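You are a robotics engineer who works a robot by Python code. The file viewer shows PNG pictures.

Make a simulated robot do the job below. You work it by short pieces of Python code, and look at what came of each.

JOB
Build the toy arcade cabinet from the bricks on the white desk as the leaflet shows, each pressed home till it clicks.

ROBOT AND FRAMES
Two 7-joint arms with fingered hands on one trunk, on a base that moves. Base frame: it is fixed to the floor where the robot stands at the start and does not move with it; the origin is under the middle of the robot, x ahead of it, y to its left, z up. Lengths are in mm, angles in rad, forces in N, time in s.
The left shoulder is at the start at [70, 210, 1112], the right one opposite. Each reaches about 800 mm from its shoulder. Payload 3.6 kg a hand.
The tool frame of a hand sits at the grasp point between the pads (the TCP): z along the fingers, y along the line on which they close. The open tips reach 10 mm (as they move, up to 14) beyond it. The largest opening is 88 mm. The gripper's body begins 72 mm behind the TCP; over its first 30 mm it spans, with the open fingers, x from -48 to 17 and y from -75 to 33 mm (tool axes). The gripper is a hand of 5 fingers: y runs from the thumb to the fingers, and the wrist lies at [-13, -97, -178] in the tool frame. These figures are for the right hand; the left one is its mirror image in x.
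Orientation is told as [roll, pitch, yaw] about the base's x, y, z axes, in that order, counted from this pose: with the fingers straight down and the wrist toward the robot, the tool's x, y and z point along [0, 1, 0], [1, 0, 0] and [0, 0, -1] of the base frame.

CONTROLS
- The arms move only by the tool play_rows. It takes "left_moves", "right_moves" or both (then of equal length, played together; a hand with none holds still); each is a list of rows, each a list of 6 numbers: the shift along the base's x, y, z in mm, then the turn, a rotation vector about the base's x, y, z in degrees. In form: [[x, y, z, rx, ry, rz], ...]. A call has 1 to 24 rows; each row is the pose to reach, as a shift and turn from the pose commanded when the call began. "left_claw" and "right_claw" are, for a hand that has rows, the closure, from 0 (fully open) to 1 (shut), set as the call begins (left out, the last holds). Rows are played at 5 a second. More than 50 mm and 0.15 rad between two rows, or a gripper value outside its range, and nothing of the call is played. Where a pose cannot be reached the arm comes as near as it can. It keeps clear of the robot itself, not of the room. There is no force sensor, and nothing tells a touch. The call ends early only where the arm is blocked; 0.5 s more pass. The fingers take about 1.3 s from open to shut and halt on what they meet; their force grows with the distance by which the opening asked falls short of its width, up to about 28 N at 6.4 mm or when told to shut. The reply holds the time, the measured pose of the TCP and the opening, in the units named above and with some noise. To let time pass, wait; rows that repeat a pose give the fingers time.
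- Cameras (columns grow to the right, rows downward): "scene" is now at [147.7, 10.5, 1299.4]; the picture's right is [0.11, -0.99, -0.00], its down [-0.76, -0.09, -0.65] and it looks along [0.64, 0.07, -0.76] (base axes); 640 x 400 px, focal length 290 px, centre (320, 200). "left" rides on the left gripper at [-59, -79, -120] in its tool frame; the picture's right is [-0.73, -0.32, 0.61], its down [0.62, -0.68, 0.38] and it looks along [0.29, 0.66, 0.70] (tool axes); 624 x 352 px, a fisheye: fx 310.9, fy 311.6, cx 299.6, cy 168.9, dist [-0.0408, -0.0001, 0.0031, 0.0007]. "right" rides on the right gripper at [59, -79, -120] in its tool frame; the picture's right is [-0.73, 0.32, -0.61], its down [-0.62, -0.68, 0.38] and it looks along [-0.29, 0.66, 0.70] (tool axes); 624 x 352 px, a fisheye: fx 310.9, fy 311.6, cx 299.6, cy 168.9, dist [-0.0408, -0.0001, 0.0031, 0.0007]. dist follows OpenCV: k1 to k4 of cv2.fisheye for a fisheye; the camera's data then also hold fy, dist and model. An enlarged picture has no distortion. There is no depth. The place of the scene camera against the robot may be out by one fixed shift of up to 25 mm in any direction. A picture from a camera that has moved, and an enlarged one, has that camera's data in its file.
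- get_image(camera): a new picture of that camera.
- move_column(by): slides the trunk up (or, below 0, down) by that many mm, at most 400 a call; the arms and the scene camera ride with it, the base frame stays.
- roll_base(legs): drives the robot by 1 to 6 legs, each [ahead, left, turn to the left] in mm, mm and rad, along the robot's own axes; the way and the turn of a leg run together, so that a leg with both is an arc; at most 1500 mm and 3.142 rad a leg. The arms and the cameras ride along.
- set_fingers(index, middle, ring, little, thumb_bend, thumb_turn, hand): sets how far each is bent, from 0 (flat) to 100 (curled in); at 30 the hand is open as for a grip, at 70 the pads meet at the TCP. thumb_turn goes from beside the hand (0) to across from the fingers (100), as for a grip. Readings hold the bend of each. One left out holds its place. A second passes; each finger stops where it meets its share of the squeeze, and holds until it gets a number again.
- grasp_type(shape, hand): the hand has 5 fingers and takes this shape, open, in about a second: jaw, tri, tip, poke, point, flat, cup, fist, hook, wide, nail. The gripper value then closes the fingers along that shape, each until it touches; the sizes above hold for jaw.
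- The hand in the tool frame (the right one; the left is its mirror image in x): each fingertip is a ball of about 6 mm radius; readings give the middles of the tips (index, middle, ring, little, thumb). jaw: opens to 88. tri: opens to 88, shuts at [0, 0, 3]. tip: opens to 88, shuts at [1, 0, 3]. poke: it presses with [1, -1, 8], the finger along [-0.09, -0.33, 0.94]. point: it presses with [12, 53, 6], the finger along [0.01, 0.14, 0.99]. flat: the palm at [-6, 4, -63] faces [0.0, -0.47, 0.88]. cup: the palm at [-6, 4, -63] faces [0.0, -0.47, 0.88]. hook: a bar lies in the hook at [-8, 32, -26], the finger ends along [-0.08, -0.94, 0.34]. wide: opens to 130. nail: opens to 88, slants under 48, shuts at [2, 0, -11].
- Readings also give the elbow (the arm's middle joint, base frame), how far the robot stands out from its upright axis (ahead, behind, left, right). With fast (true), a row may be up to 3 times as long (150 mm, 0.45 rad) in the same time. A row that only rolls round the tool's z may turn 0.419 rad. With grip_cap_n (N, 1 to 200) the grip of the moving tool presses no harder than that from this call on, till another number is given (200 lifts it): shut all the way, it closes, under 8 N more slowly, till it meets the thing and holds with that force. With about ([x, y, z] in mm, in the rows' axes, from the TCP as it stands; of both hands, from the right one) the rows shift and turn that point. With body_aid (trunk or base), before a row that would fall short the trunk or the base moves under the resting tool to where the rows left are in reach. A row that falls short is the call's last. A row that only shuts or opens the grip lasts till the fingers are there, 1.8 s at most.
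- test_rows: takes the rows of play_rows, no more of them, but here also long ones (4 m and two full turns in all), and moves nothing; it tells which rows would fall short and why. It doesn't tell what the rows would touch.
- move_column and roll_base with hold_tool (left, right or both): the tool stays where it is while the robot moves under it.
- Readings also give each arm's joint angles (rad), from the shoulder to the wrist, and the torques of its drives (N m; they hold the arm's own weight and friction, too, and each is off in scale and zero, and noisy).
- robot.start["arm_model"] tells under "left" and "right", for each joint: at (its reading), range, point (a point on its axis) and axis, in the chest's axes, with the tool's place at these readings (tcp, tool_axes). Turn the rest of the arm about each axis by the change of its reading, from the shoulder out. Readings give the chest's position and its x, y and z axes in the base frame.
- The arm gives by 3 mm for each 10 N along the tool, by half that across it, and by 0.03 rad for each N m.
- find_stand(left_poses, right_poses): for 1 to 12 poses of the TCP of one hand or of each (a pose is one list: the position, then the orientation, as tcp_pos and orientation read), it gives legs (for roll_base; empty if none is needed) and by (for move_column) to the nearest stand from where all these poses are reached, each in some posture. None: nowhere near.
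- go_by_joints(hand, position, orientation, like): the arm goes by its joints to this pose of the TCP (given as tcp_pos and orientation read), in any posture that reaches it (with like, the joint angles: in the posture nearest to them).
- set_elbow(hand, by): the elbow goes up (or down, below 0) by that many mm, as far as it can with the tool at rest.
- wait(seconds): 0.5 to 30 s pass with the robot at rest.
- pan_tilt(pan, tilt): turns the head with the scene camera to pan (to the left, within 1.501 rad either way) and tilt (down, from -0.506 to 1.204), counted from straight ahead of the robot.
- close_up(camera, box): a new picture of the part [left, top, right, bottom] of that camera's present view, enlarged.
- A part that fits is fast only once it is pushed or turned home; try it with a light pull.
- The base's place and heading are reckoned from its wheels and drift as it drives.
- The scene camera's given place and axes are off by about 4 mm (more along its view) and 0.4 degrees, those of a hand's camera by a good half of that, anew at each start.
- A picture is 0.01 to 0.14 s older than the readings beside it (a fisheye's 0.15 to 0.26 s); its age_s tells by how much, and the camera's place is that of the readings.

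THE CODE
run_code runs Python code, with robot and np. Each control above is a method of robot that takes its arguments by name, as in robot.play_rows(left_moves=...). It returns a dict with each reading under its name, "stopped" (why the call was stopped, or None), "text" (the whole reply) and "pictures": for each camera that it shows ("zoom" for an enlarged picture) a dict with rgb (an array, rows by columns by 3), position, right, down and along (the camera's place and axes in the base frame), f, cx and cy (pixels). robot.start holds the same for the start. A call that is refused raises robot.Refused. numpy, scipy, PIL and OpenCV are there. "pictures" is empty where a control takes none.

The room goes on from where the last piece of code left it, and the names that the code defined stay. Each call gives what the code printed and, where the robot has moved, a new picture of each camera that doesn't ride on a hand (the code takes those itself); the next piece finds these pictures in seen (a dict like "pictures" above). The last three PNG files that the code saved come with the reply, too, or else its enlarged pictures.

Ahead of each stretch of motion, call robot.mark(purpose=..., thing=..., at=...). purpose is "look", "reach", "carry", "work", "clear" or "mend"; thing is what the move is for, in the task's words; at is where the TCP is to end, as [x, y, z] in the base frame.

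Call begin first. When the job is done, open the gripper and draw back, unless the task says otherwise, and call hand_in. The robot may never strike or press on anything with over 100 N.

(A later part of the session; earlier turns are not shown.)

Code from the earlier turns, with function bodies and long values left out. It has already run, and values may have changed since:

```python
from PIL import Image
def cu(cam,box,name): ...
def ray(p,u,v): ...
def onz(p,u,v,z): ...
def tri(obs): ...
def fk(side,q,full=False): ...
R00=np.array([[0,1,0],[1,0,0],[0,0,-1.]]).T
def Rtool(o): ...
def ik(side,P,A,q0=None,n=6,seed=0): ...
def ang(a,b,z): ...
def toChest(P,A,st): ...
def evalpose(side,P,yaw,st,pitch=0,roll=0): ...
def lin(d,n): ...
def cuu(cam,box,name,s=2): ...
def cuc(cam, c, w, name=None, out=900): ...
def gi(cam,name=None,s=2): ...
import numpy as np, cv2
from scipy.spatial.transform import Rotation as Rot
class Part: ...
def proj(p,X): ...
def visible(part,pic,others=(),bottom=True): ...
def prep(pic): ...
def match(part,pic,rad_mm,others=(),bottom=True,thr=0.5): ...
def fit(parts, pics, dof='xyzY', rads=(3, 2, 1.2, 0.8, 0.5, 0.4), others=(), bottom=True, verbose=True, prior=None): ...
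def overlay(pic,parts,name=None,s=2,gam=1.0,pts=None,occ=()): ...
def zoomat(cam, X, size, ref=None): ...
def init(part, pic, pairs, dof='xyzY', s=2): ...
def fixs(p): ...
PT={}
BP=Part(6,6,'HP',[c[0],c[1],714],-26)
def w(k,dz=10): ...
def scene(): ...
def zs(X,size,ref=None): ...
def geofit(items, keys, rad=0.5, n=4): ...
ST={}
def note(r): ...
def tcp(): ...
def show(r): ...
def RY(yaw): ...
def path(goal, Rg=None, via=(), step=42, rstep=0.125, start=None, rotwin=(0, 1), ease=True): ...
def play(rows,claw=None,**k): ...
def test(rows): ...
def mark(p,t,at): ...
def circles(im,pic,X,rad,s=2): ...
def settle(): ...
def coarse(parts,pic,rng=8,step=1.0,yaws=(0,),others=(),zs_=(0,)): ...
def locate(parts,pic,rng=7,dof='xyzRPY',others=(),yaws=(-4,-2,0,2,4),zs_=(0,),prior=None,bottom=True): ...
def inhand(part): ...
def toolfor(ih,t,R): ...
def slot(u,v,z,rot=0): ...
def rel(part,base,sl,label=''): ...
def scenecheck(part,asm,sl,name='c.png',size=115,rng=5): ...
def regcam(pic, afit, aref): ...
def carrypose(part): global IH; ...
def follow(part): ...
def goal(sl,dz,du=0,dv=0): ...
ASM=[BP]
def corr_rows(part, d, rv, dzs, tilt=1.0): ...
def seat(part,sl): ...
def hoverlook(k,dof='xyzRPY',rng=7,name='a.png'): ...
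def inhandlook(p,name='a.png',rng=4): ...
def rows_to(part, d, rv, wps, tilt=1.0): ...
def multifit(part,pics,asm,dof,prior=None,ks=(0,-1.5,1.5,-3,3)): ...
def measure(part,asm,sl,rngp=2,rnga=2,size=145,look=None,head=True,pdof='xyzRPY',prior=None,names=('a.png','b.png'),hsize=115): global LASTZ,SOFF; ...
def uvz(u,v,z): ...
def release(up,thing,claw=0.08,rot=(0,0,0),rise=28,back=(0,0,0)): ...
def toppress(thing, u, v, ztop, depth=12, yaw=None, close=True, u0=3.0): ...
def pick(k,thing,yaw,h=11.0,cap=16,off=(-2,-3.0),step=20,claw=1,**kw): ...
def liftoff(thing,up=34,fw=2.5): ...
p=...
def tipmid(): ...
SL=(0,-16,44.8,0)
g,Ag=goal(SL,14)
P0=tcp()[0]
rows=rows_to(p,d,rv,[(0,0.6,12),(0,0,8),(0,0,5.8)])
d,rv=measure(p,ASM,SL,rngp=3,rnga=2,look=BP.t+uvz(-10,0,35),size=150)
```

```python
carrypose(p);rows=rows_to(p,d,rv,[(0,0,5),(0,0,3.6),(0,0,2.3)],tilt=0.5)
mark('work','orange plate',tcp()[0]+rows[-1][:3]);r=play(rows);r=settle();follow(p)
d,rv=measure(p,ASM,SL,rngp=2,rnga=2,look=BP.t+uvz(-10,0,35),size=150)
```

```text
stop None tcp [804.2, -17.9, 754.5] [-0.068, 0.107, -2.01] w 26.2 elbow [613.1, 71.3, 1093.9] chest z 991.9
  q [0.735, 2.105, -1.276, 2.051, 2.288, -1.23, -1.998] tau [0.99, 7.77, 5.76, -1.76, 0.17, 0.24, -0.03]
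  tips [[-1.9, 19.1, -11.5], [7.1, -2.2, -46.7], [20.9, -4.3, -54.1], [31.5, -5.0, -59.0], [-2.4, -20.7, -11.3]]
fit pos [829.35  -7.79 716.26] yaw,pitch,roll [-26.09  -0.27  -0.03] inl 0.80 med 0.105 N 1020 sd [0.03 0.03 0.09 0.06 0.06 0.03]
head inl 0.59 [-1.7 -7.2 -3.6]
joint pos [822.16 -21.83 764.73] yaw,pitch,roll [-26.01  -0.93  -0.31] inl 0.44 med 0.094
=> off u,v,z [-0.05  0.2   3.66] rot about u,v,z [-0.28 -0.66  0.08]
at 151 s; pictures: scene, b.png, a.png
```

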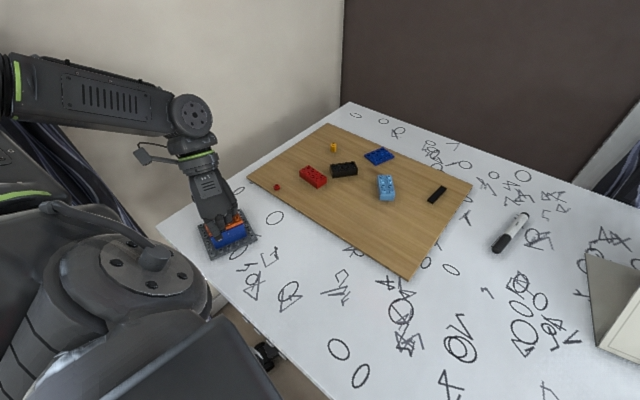

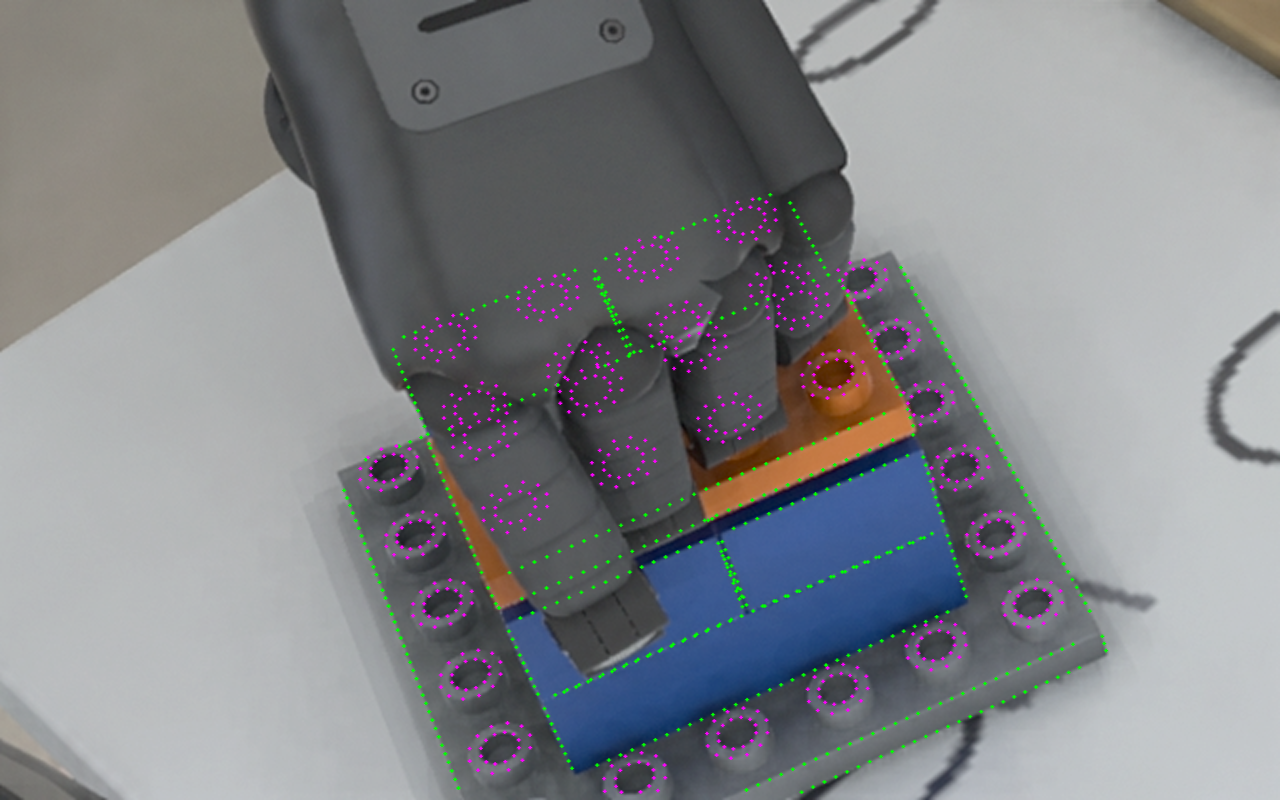

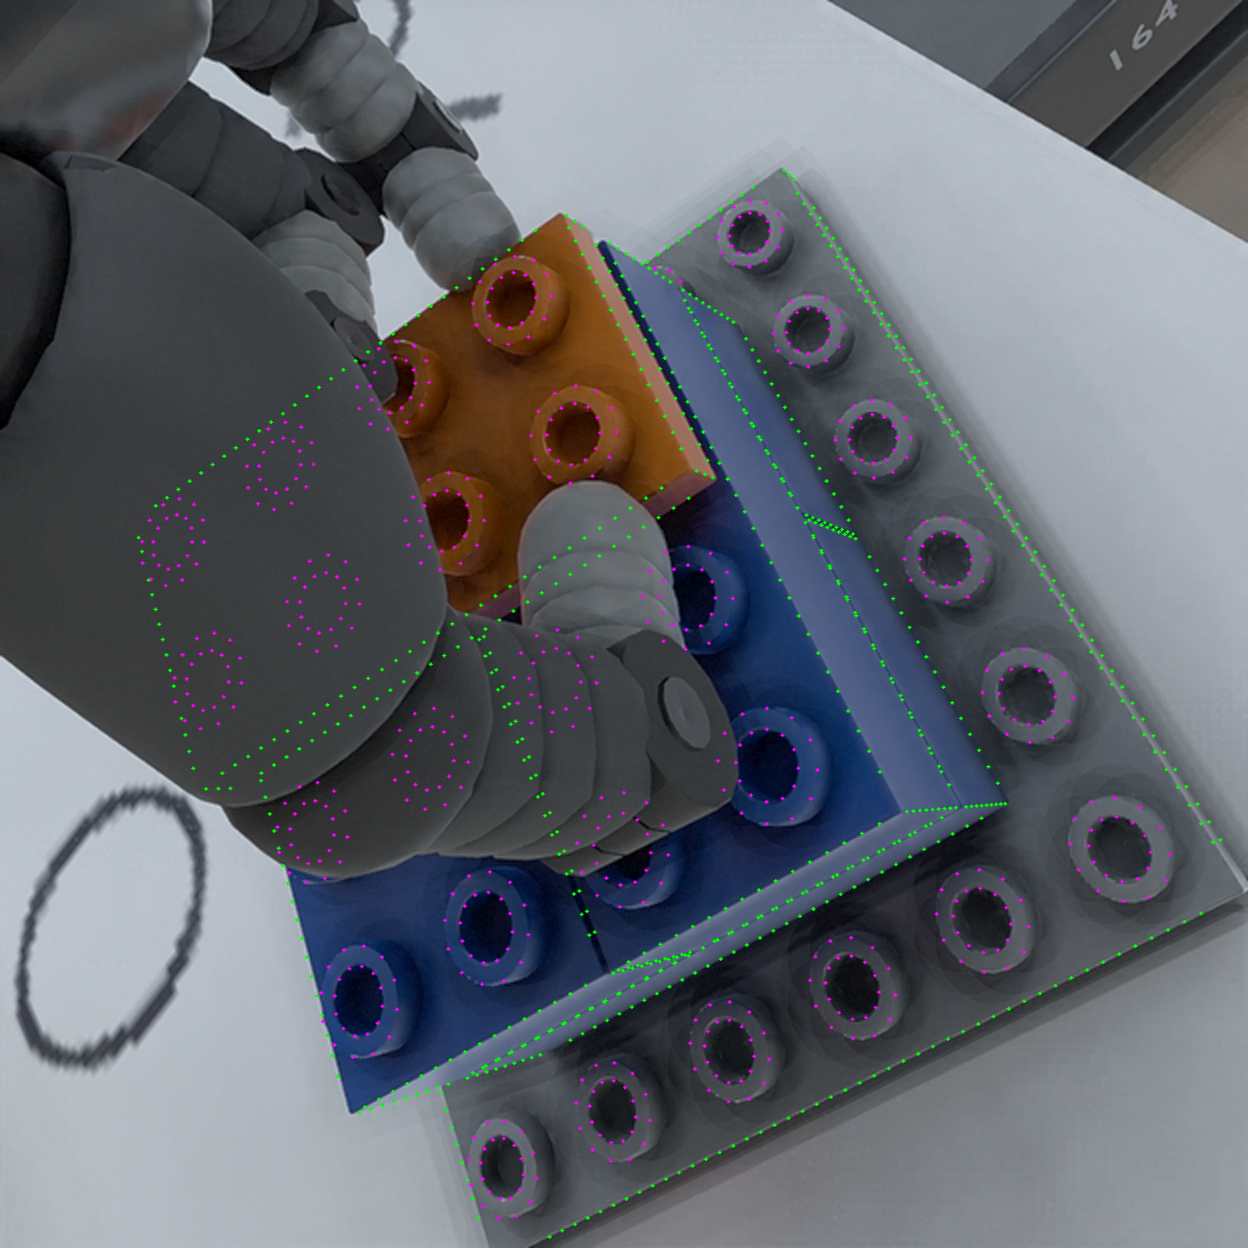

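```python
import inspect
gi('left','c.png')
d,rv=measure(p,ASM,SL,look=BP.t+uvz(-10,0,35),head=False)
zc=zs(BP.t+[0,0,35],130);Image.fromarray(zc['rgb']).save('b.png')
print(ST['left_tcp_pos'],ST['left_orientation'],ST.get('left_opening'), tipmid())
print({k:v for k,v in ST.items() if k not in('text','pictures')})
```

```text
fit pos [829.34  -7.76 716.26] yaw,pitch,roll [-26.09  -0.26  -0.03] inl 0.81 med 0.106 N 1018 sd [0.03 0.03 0.1  0.06 0.06 0.03]
joint pos [822.15 -21.31 765.48] yaw,pitch,roll [-2.588e+01 -1.060e+00 -2.000e-02] inl 0.44 med 0.047
=> off u,v,z [-0.29  0.65  4.42] rot about u,v,z [ 0.   -0.8   0.22]
[804.3, -17.9, 754.4] [-0.068, 0.107, -2.01] None [ -4.35  -4.7  -16.  ]
{'stopped': None, 't': 151.2, 'left_tcp_pos': [804.3, -17.9, 754.4], 'left_orientation': [-0.068, 0.107, -2.01], 'left_width': 26.2, 'left_shape': 'nail', 'left_bend': [70.0, 99.0, 100.0, 100.0, 50.0, 100.0], 'left_fingertips': [[-1.9, 19.1, -11.5], [7.1, -2.2, -46.7], [20.9, -4.3, -54.1], [31.5, -5.0, -59.0], [-2.4, -20.7, -11.3]], 'left_joint angles': [0.735, 2.105, -1.276, 2.051, 2.288, -1.23, -1.998], 'left_joint torques': [1.12, 7.66, 6.06, -1.53, 0.13, 0.23, -0.06], 'left_elbow': [613.1, 71.3, 1093.9], 'right_tcp_pos': [758.4, -860.2, 829.2], 'right_orientation': [0.002, 0.006, -0.623], 'right_width': 87.7, 'right_shape': 'jaw', 'right_bend': [30.0, 30.0, 30.0, 30.0, 30.0, 97.0], 'right_fingertips': [[5.5, 49.2, 1.8], [-8.7, 49.9, 3.1], [-23.2, 49.6, 0.0], [-36.9, 47.9, -16.0], [0.5, -50.4, 1.1]], 'right_joint angles': [1.794, 1.731, -1.709, 2.454, -2.096, 1.347, -2.026], 'right_joint torques': [3.95, -2.91, 6.02, 0.4, -0.38, -0.28, -0.02], 'right_elbow': [399.8, -914.1, 984.1], 'trunk travel left (down, up)': [-527.0, 413.0], 'robot x, y, heading': [492.6, -402.0, -0.274], 'stands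 out': [442.0, 267.0, 583.0, 584.0], 'chest position': [490.9, -402.4, 991.8], 'chest axes': [[0.9621, -0.2727, -0.0005], [0.2727, 0.9621, 0.0001], [0.0004, -0.0002, 1.0]], 'head pan, tilt': [0.85, 0.799], "left joints allow a turn about the tool's z of": [1.92, -1.745]}
at 151 s; pictures: c.png, a.png, b.png
```

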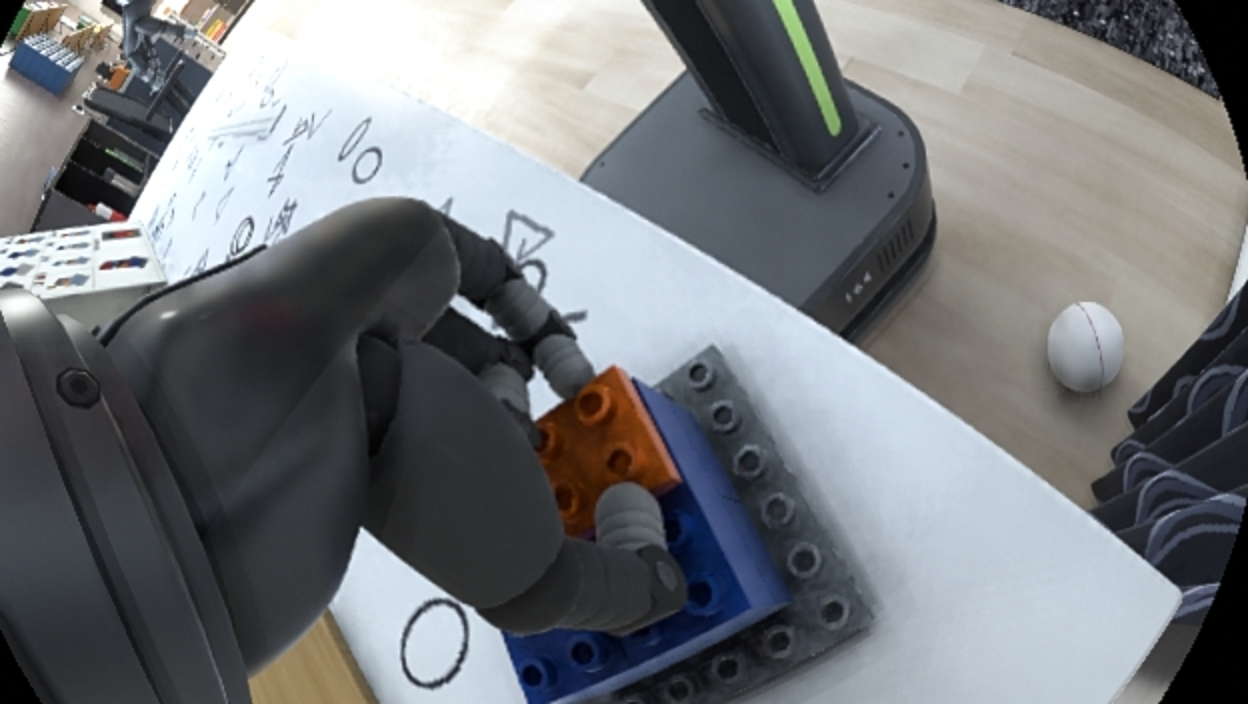

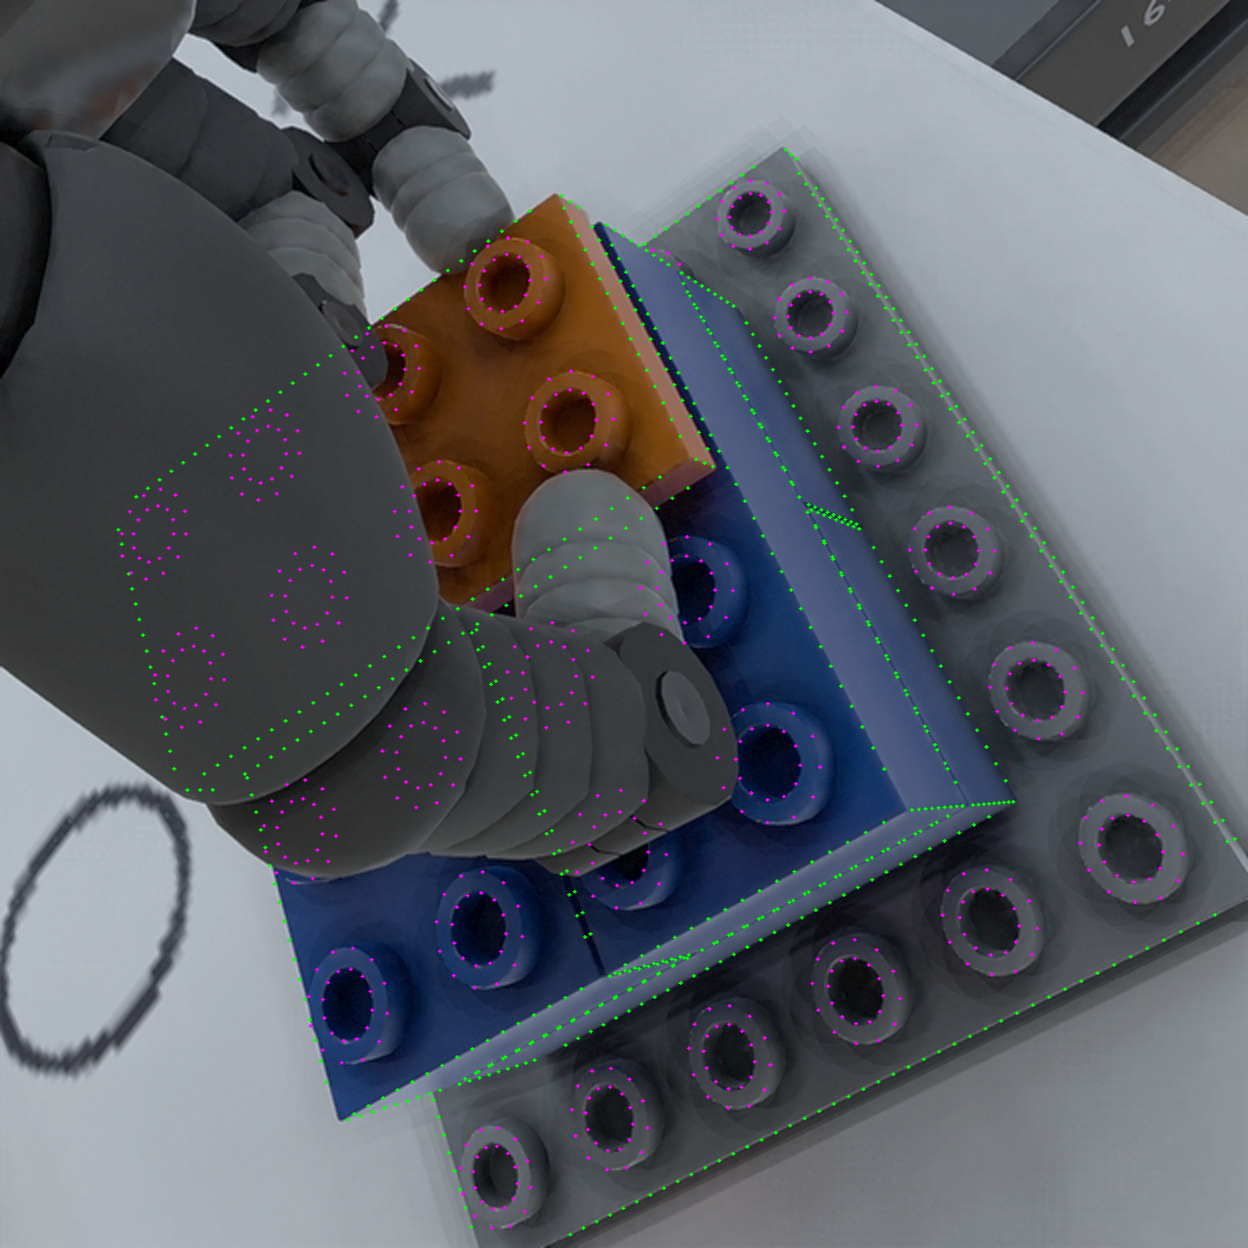

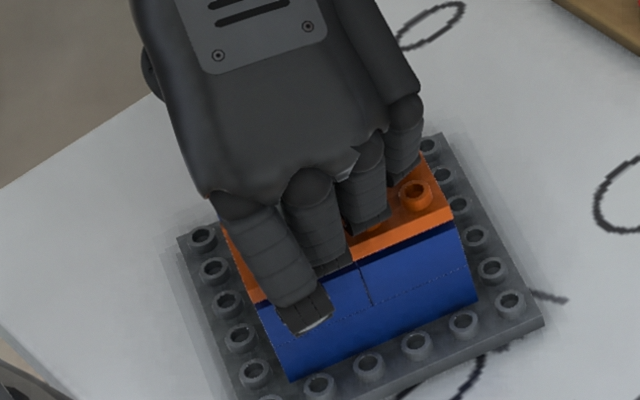

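```python
P,A=tcp()
Ag=RY(BP.ypr[0]-90);c=BP.t+uvz(0,-16,0)+Ag@[0,3,0];c[2]=793
rv_=np.degrees(Rot.from_matrix(Ag@A.T).as_rotvec());dd=c-P
mark('clear','orange plate',c)
rows=[[0,0,0,0,0,0],[0,0,0.7,0,0,0],[0,0,4,0,0,0],[0,0,14,0,0,0],list(dd*[.4,.4,.68])+list(rv_*.4),list(dd*[.85,.85,.92])+list(rv_*.85),list(dd)+list(rv_)]
if test(rows):
    r=play(rows,claw=0.5)
    mark('reach','orange plate',c)
    r=note(robot.grasp_type(shape='tri',hand='left'));show(r)
    d,rv=measure(p,ASM,SL,look=BP.t+uvz(-5,0,35),head=True)
```

```text
every row is in reach
left fingertips at the last pose, as now bent (base frame): [[811.0, -41.0, 804.0], [828.0, -26.0, 840.0], [841.0, -30.0, 847.0], [851.0, -34.0, 851.0], [828.0, -5.0, 804.0]]
stop None tcp [821.3, -25.0, 794.0] [0.0, -0.004, -2.025] w 43.1 elbow [614.5, 68.3, 1099.2] chest z 990.1
  q [0.71, 2.119, -1.173, 1.97, 2.466, -1.354, -2.105] tau [1.81, 8.11, 6.91, -1.93, 0.36, -0.04, 0.08]
  tips [[-1.2, 26.8, -11.2], [8.0, -2.7, -39.9], [20.6, -5.8, -47.8], [30.4, -7.8, -51.5], [-0.7, -28.3, -11.6]]
stop None tcp [821.4, -25.1, 793.9] [0.0, -0.004, -2.025] w 80.2 elbow [614.5, 68.3, 1099.2] chest z 990.1
  q [0.71, 2.119, -1.173, 1.97, 2.466, -1.354, -2.103] tau [1.79, 8.58, 5.99, -1.84, 0.45, -0.14, 0.08]
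  tips [[-7.1, 47.6, 3.0], [7.6, 44.2, 4.6], [20.6, -5.8, -47.8], [30.4, -7.8, -51.5], [-0.2, -50.2, 2.0]]
fit pos [828.84  -8.05 714.75] yaw,pitch,roll [-26.24  -0.09  -0.19] inl 0.84 med 0.095 N 1073 sd [0.03 0.03 0.11 0.06 0.05 0.03]
head inl 0.73 [-0.9 -6.8 -2. ]
joint pos [821.79 -22.16 763.26] yaw,pitch,roll [-26.27  -0.82  -0.77] inl 0.76 med 0.064
=> off u,v,z [-0.01  0.07  3.66] rot about u,v,z [-0.59 -0.73 -0.04]
at 155 s; pictures: scene, b.png, a.png
```

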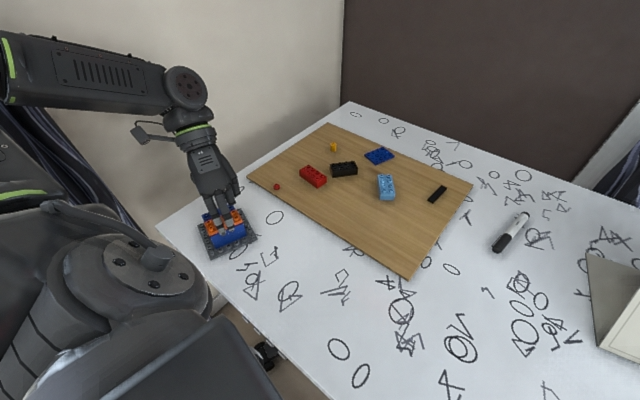

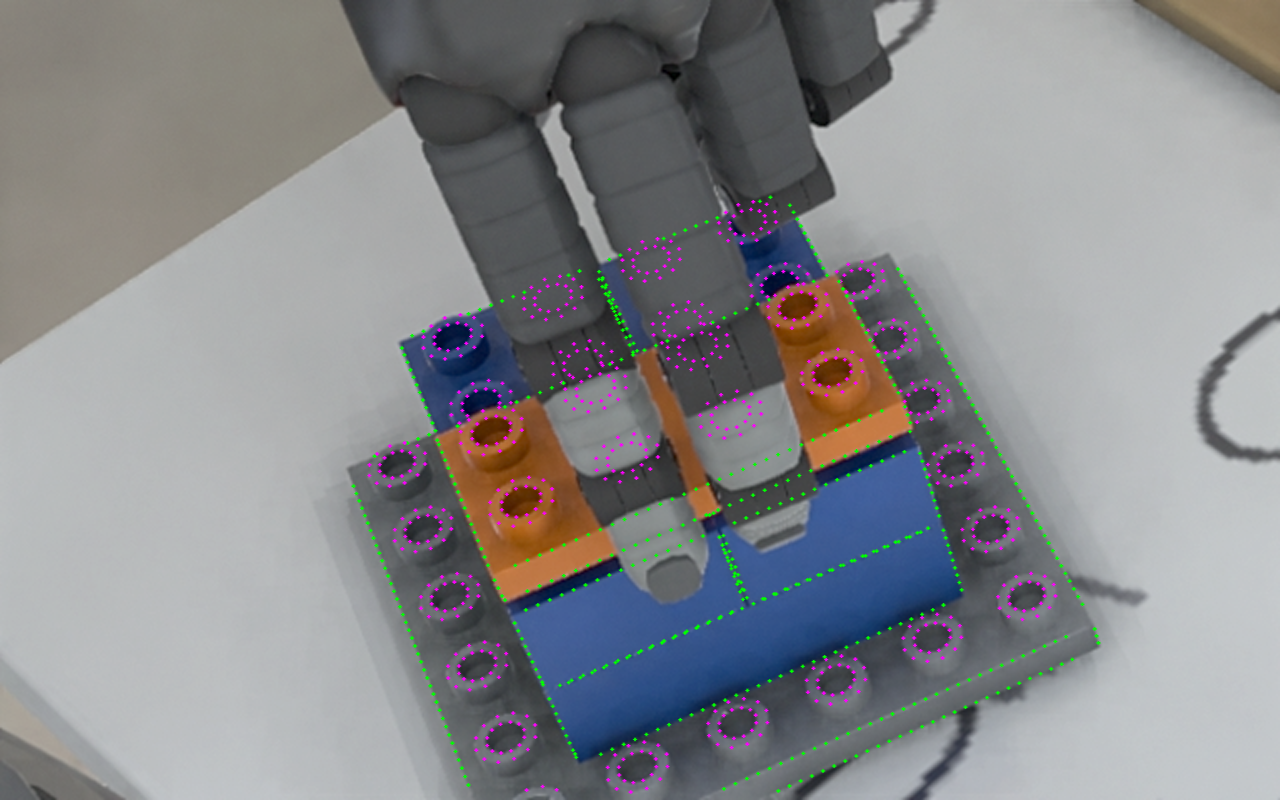

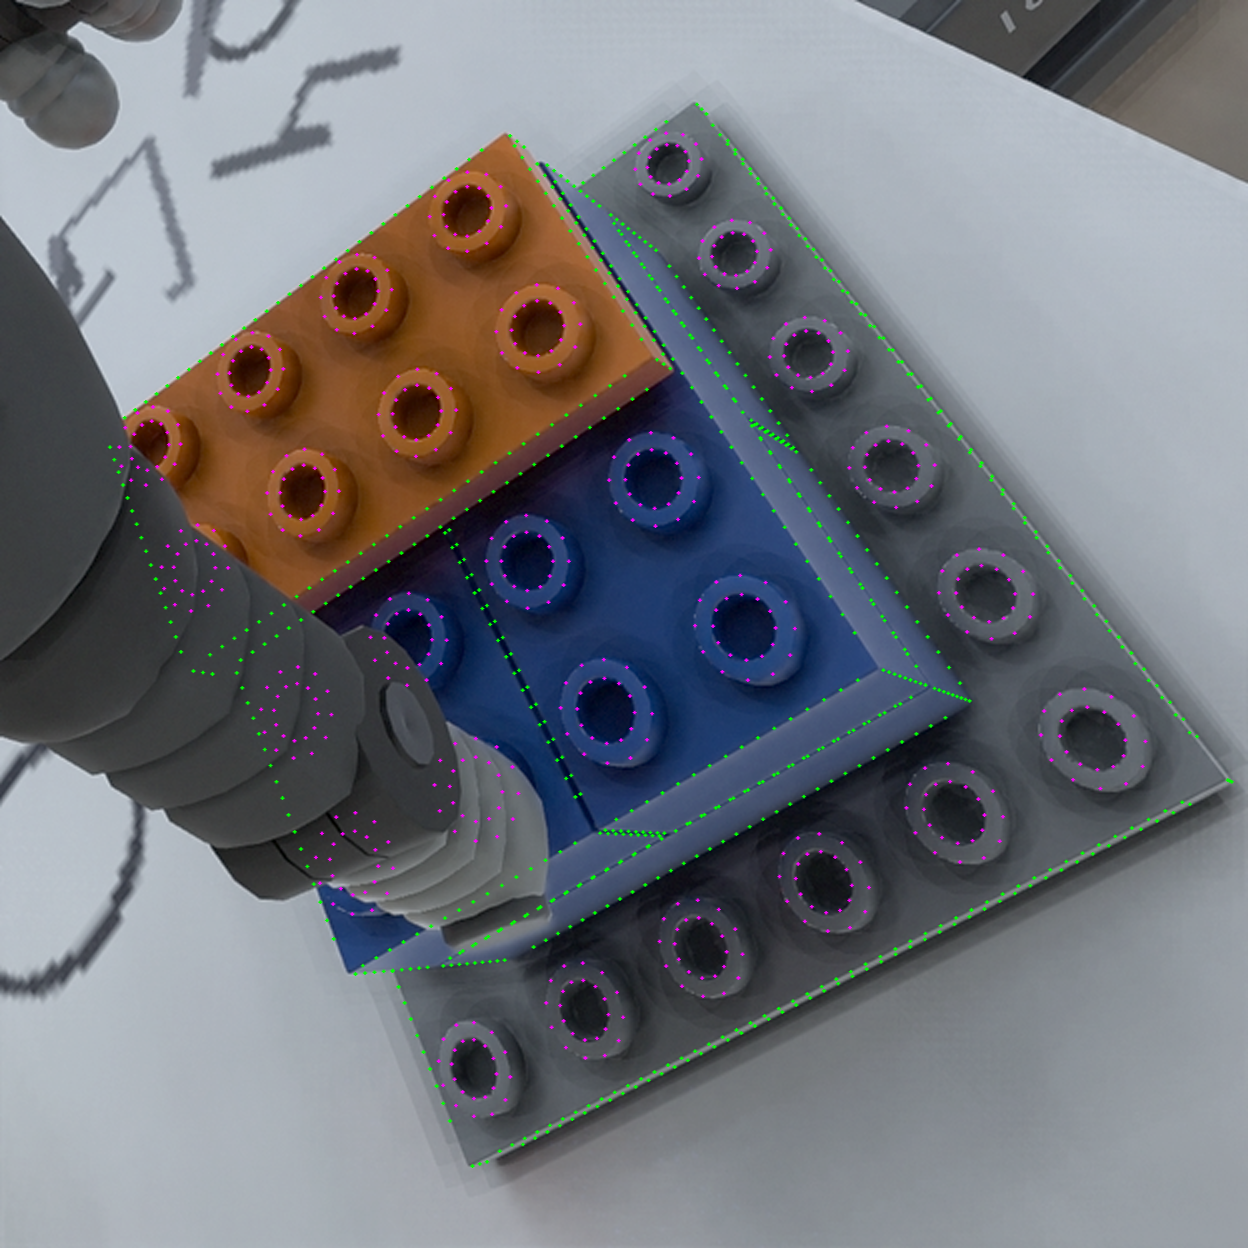

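```python
r=toppress('orange plate',0,-16,51.2,depth=11,yaw=-90)
zc=zs(BP.t+[0,0,35],130);Image.fromarray(zc['rgb']).resize((1280,800)).save('c.png')
p.t=slot(*SL)[0]+[0,0,0.3];p.R=slot(*SL)[1]
d,rv=measure(p,ASM,SL,look=BP.t+uvz(-5,0,35),head=True,rngp=3)
```

```text
stop None tcp [821.4, -25.0, 793.9] [0.0, -0.004, -2.025] w 0.0 elbow [614.5, 68.3, 1099.2] chest z 990.1
  q [0.71, 2.119, -1.173, 1.97, 2.466, -1.354, -2.103] tau [1.77, 8.38, 6.41, -1.65, 0.5, -0.12, 0.04]
  tips [[-6.0, 1.7, 2.6], [8.3, -1.3, 1.6], [21.0, -6.7, -48.0], [30.6, -7.1, -52.5], [-1.4, -1.7, 1.8]]
stop None tcp [818.9, -25.1, 770.2] [0.009, 0.008, -2.024] w 0.0 elbow [619.9, 70.9, 1094.1] chest z 991.2
  q [0.709, 2.086, -1.232, 1.969, 2.435, -1.286, -2.128] tau [-2.46, 3.8, -0.24, -0.09, -1.56, 1.07, -0.02]
  tips [[-6.8, -1.7, 1.9], [7.5, -1.9, 2.1], [20.4, -5.4, -51.3], [30.6, -6.8, -56.2], [1.4, -1.8, 1.3]]
stop None tcp [818.9, -25.1, 770.3] [0.009, 0.008, -2.026] w 0.0 elbow [619.9, 70.9, 1094.1] chest z 991.1
  q [0.709, 2.086, -1.23, 1.969, 2.433, -1.288, -2.128] tau [-3.22, 3.1, -0.45, -0.14, -1.33, 1.07, -0.02]
  tips [[-6.8, -2.5, 1.9], [7.5, -1.9, 2.1], [21.3, -6.0, -49.4], [30.6, -6.1, -54.9], [1.4, -1.8, 1.3]]
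give 10.299999999999955
fit pos [829.07  -8.13 714.68] yaw,pitch,roll [-26.32  -0.11  -0.09] inl 0.91 med 0.079 N 1059 sd [0.03 0.03 0.09 0.05 0.05 0.03]
head inl 0.68 [-1.  -6.6 -2. ]
joint pos [821.92 -22.27 759.55] yaw,pitch,roll [-26.36   0.     0.11] inl 0.74 med 0.078
=> off u,v,z [-0.06  0.09  0.05] rot about u,v,z [ 0.2   0.12 -0.04]
at 161 s; pictures: scene, c.png, b.png, a.png
```

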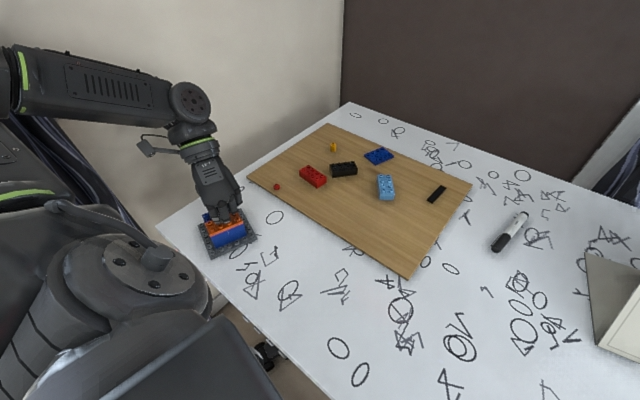

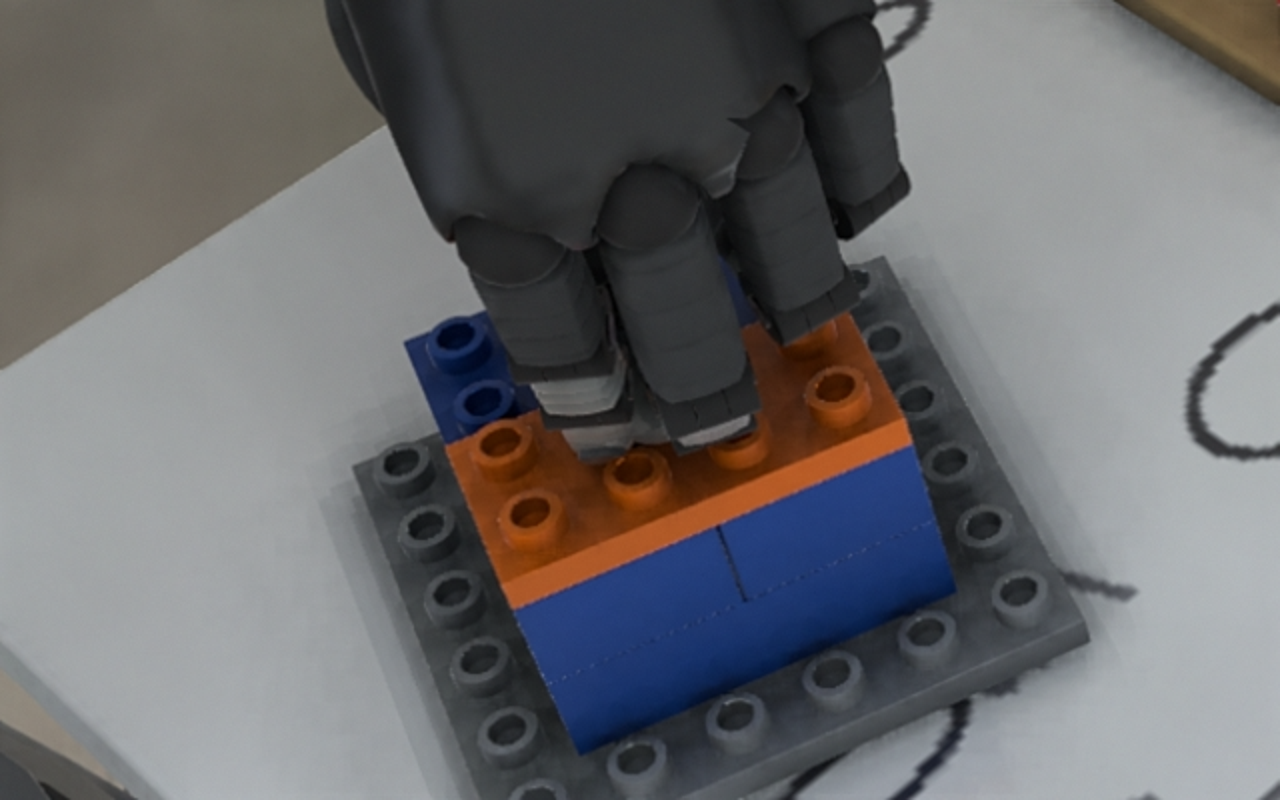

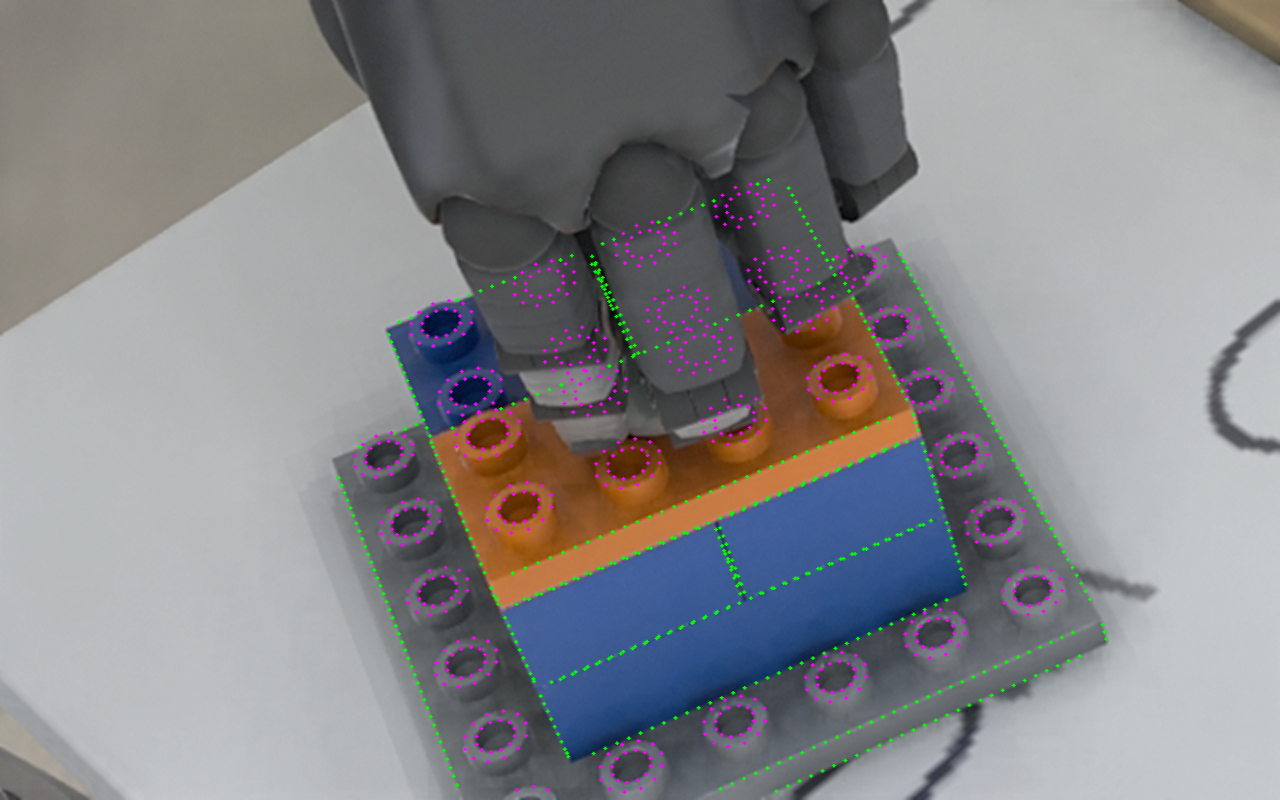

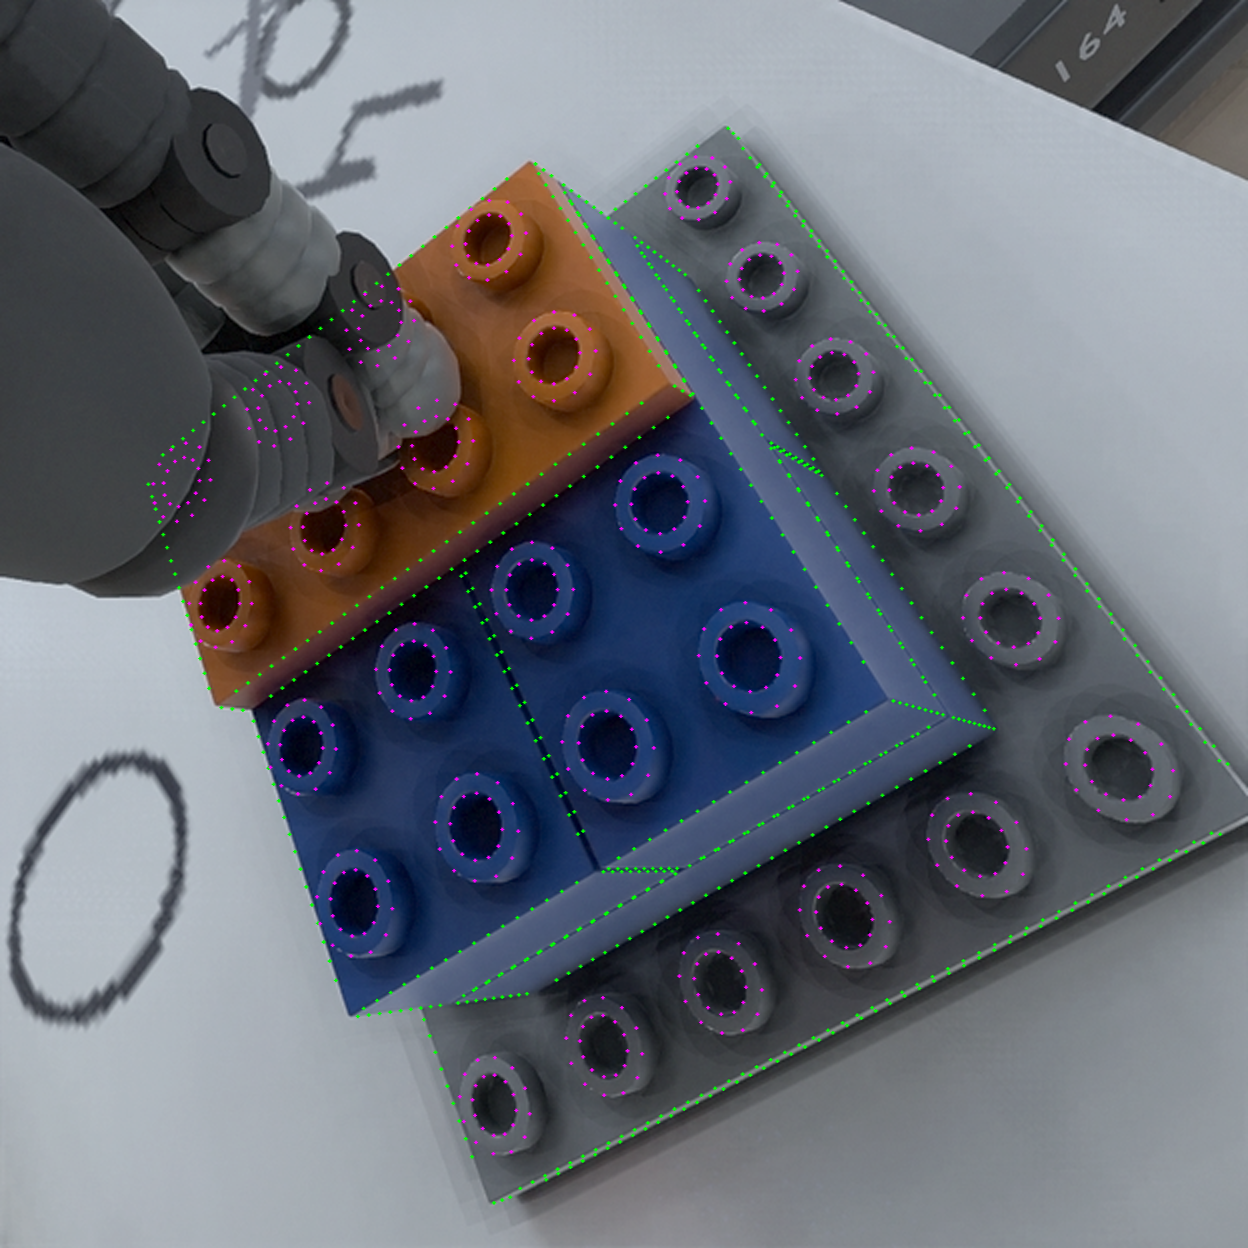

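```python
seat(p,SL)
r=liftoff('orange plate')
p=PT['black'];yaw=-45.5;A=RY(yaw);g=p.t-A@np.array([-1.5,-3,0]);g[2]=p.t[2]+58
mark('reach','black brick',g)
rows=path(g,A,via=[[880,-45,820],[1000,-85,820]],rotwin=(0,0.9))
if test(rows):
    r=play(rows,claw=0.0);settle()
    hoverlook('black');gi('left','c.png')
    z=zoomat('left',PT['red'].t+[0,0,10],100);q=PT['red'];locate(q,z,rng=7,dof='xyzY',yaws=(-2,0,2),others=[p]);overlay(z,[q,p],'b.png',gam=0.7)
```

```text
stop None tcp [818.9, -26.8, 793.0] [0.004, 0.006, -2.027] w 0.0 elbow [611.5, 68.2, 1107.8] chest z 990.7
  q [0.698, 2.131, -1.166, 1.988, 2.47, -1.335, -2.105] tau [1.22, 7.81, 6.29, -2.16, 0.51, -0.25, 0.06]
  tips [[-6.5, 1.4, 2.6], [8.5, 0.0, 1.5], [21.0, -5.3, -48.9], [30.6, -6.9, -54.2], [0.2, 1.0, 0.9]]
every row is in reach
left fingertips at the last pose, as now bent (base frame): [[1111.0, -125.0, 780.0], [1121.0, -114.0, 781.0], [1127.0, -101.0, 832.0], [1133.0, -94.0, 837.0], [1116.0, -121.0, 782.0]]
stop None tcp [1115.6, -118.2, 781.4] [-0.005, 0.001, -0.797] w 83.0 elbow [777.3, 36.6, 911.0] chest z 988.2
  q [0.613, 1.232, -0.419, 1.508, 1.562, -1.187, -0.471] tau [9.08, 9.07, 7.14, 0.98, 0.21, 0.6, 0.01]
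  tips [[-7.6, 49.0, 1.0], [6.7, 49.7, 3.4], [21.3, -5.8, -47.3], [30.8, -7.6, -51.8], [0.1, -49.9, 2.0]]
fit pos [1109.03 -121.28  724.11] yaw,pitch,roll [-4.544e+01  3.000e-02 -8.000e-02] inl 0.99 med 0.045 N 363 sd [0.12 0.04 0.19 0.18 0.19 0.09]
fit pos [1047.49  -72.56  723.97] yaw,pitch,roll [76.46  0.    0.  ] inl 0.96 med 0.049 N 307 sd [0.04 0.04 0.18 0.08]
at 166 s; pictures: scene, a.png, c.png, b.png
```

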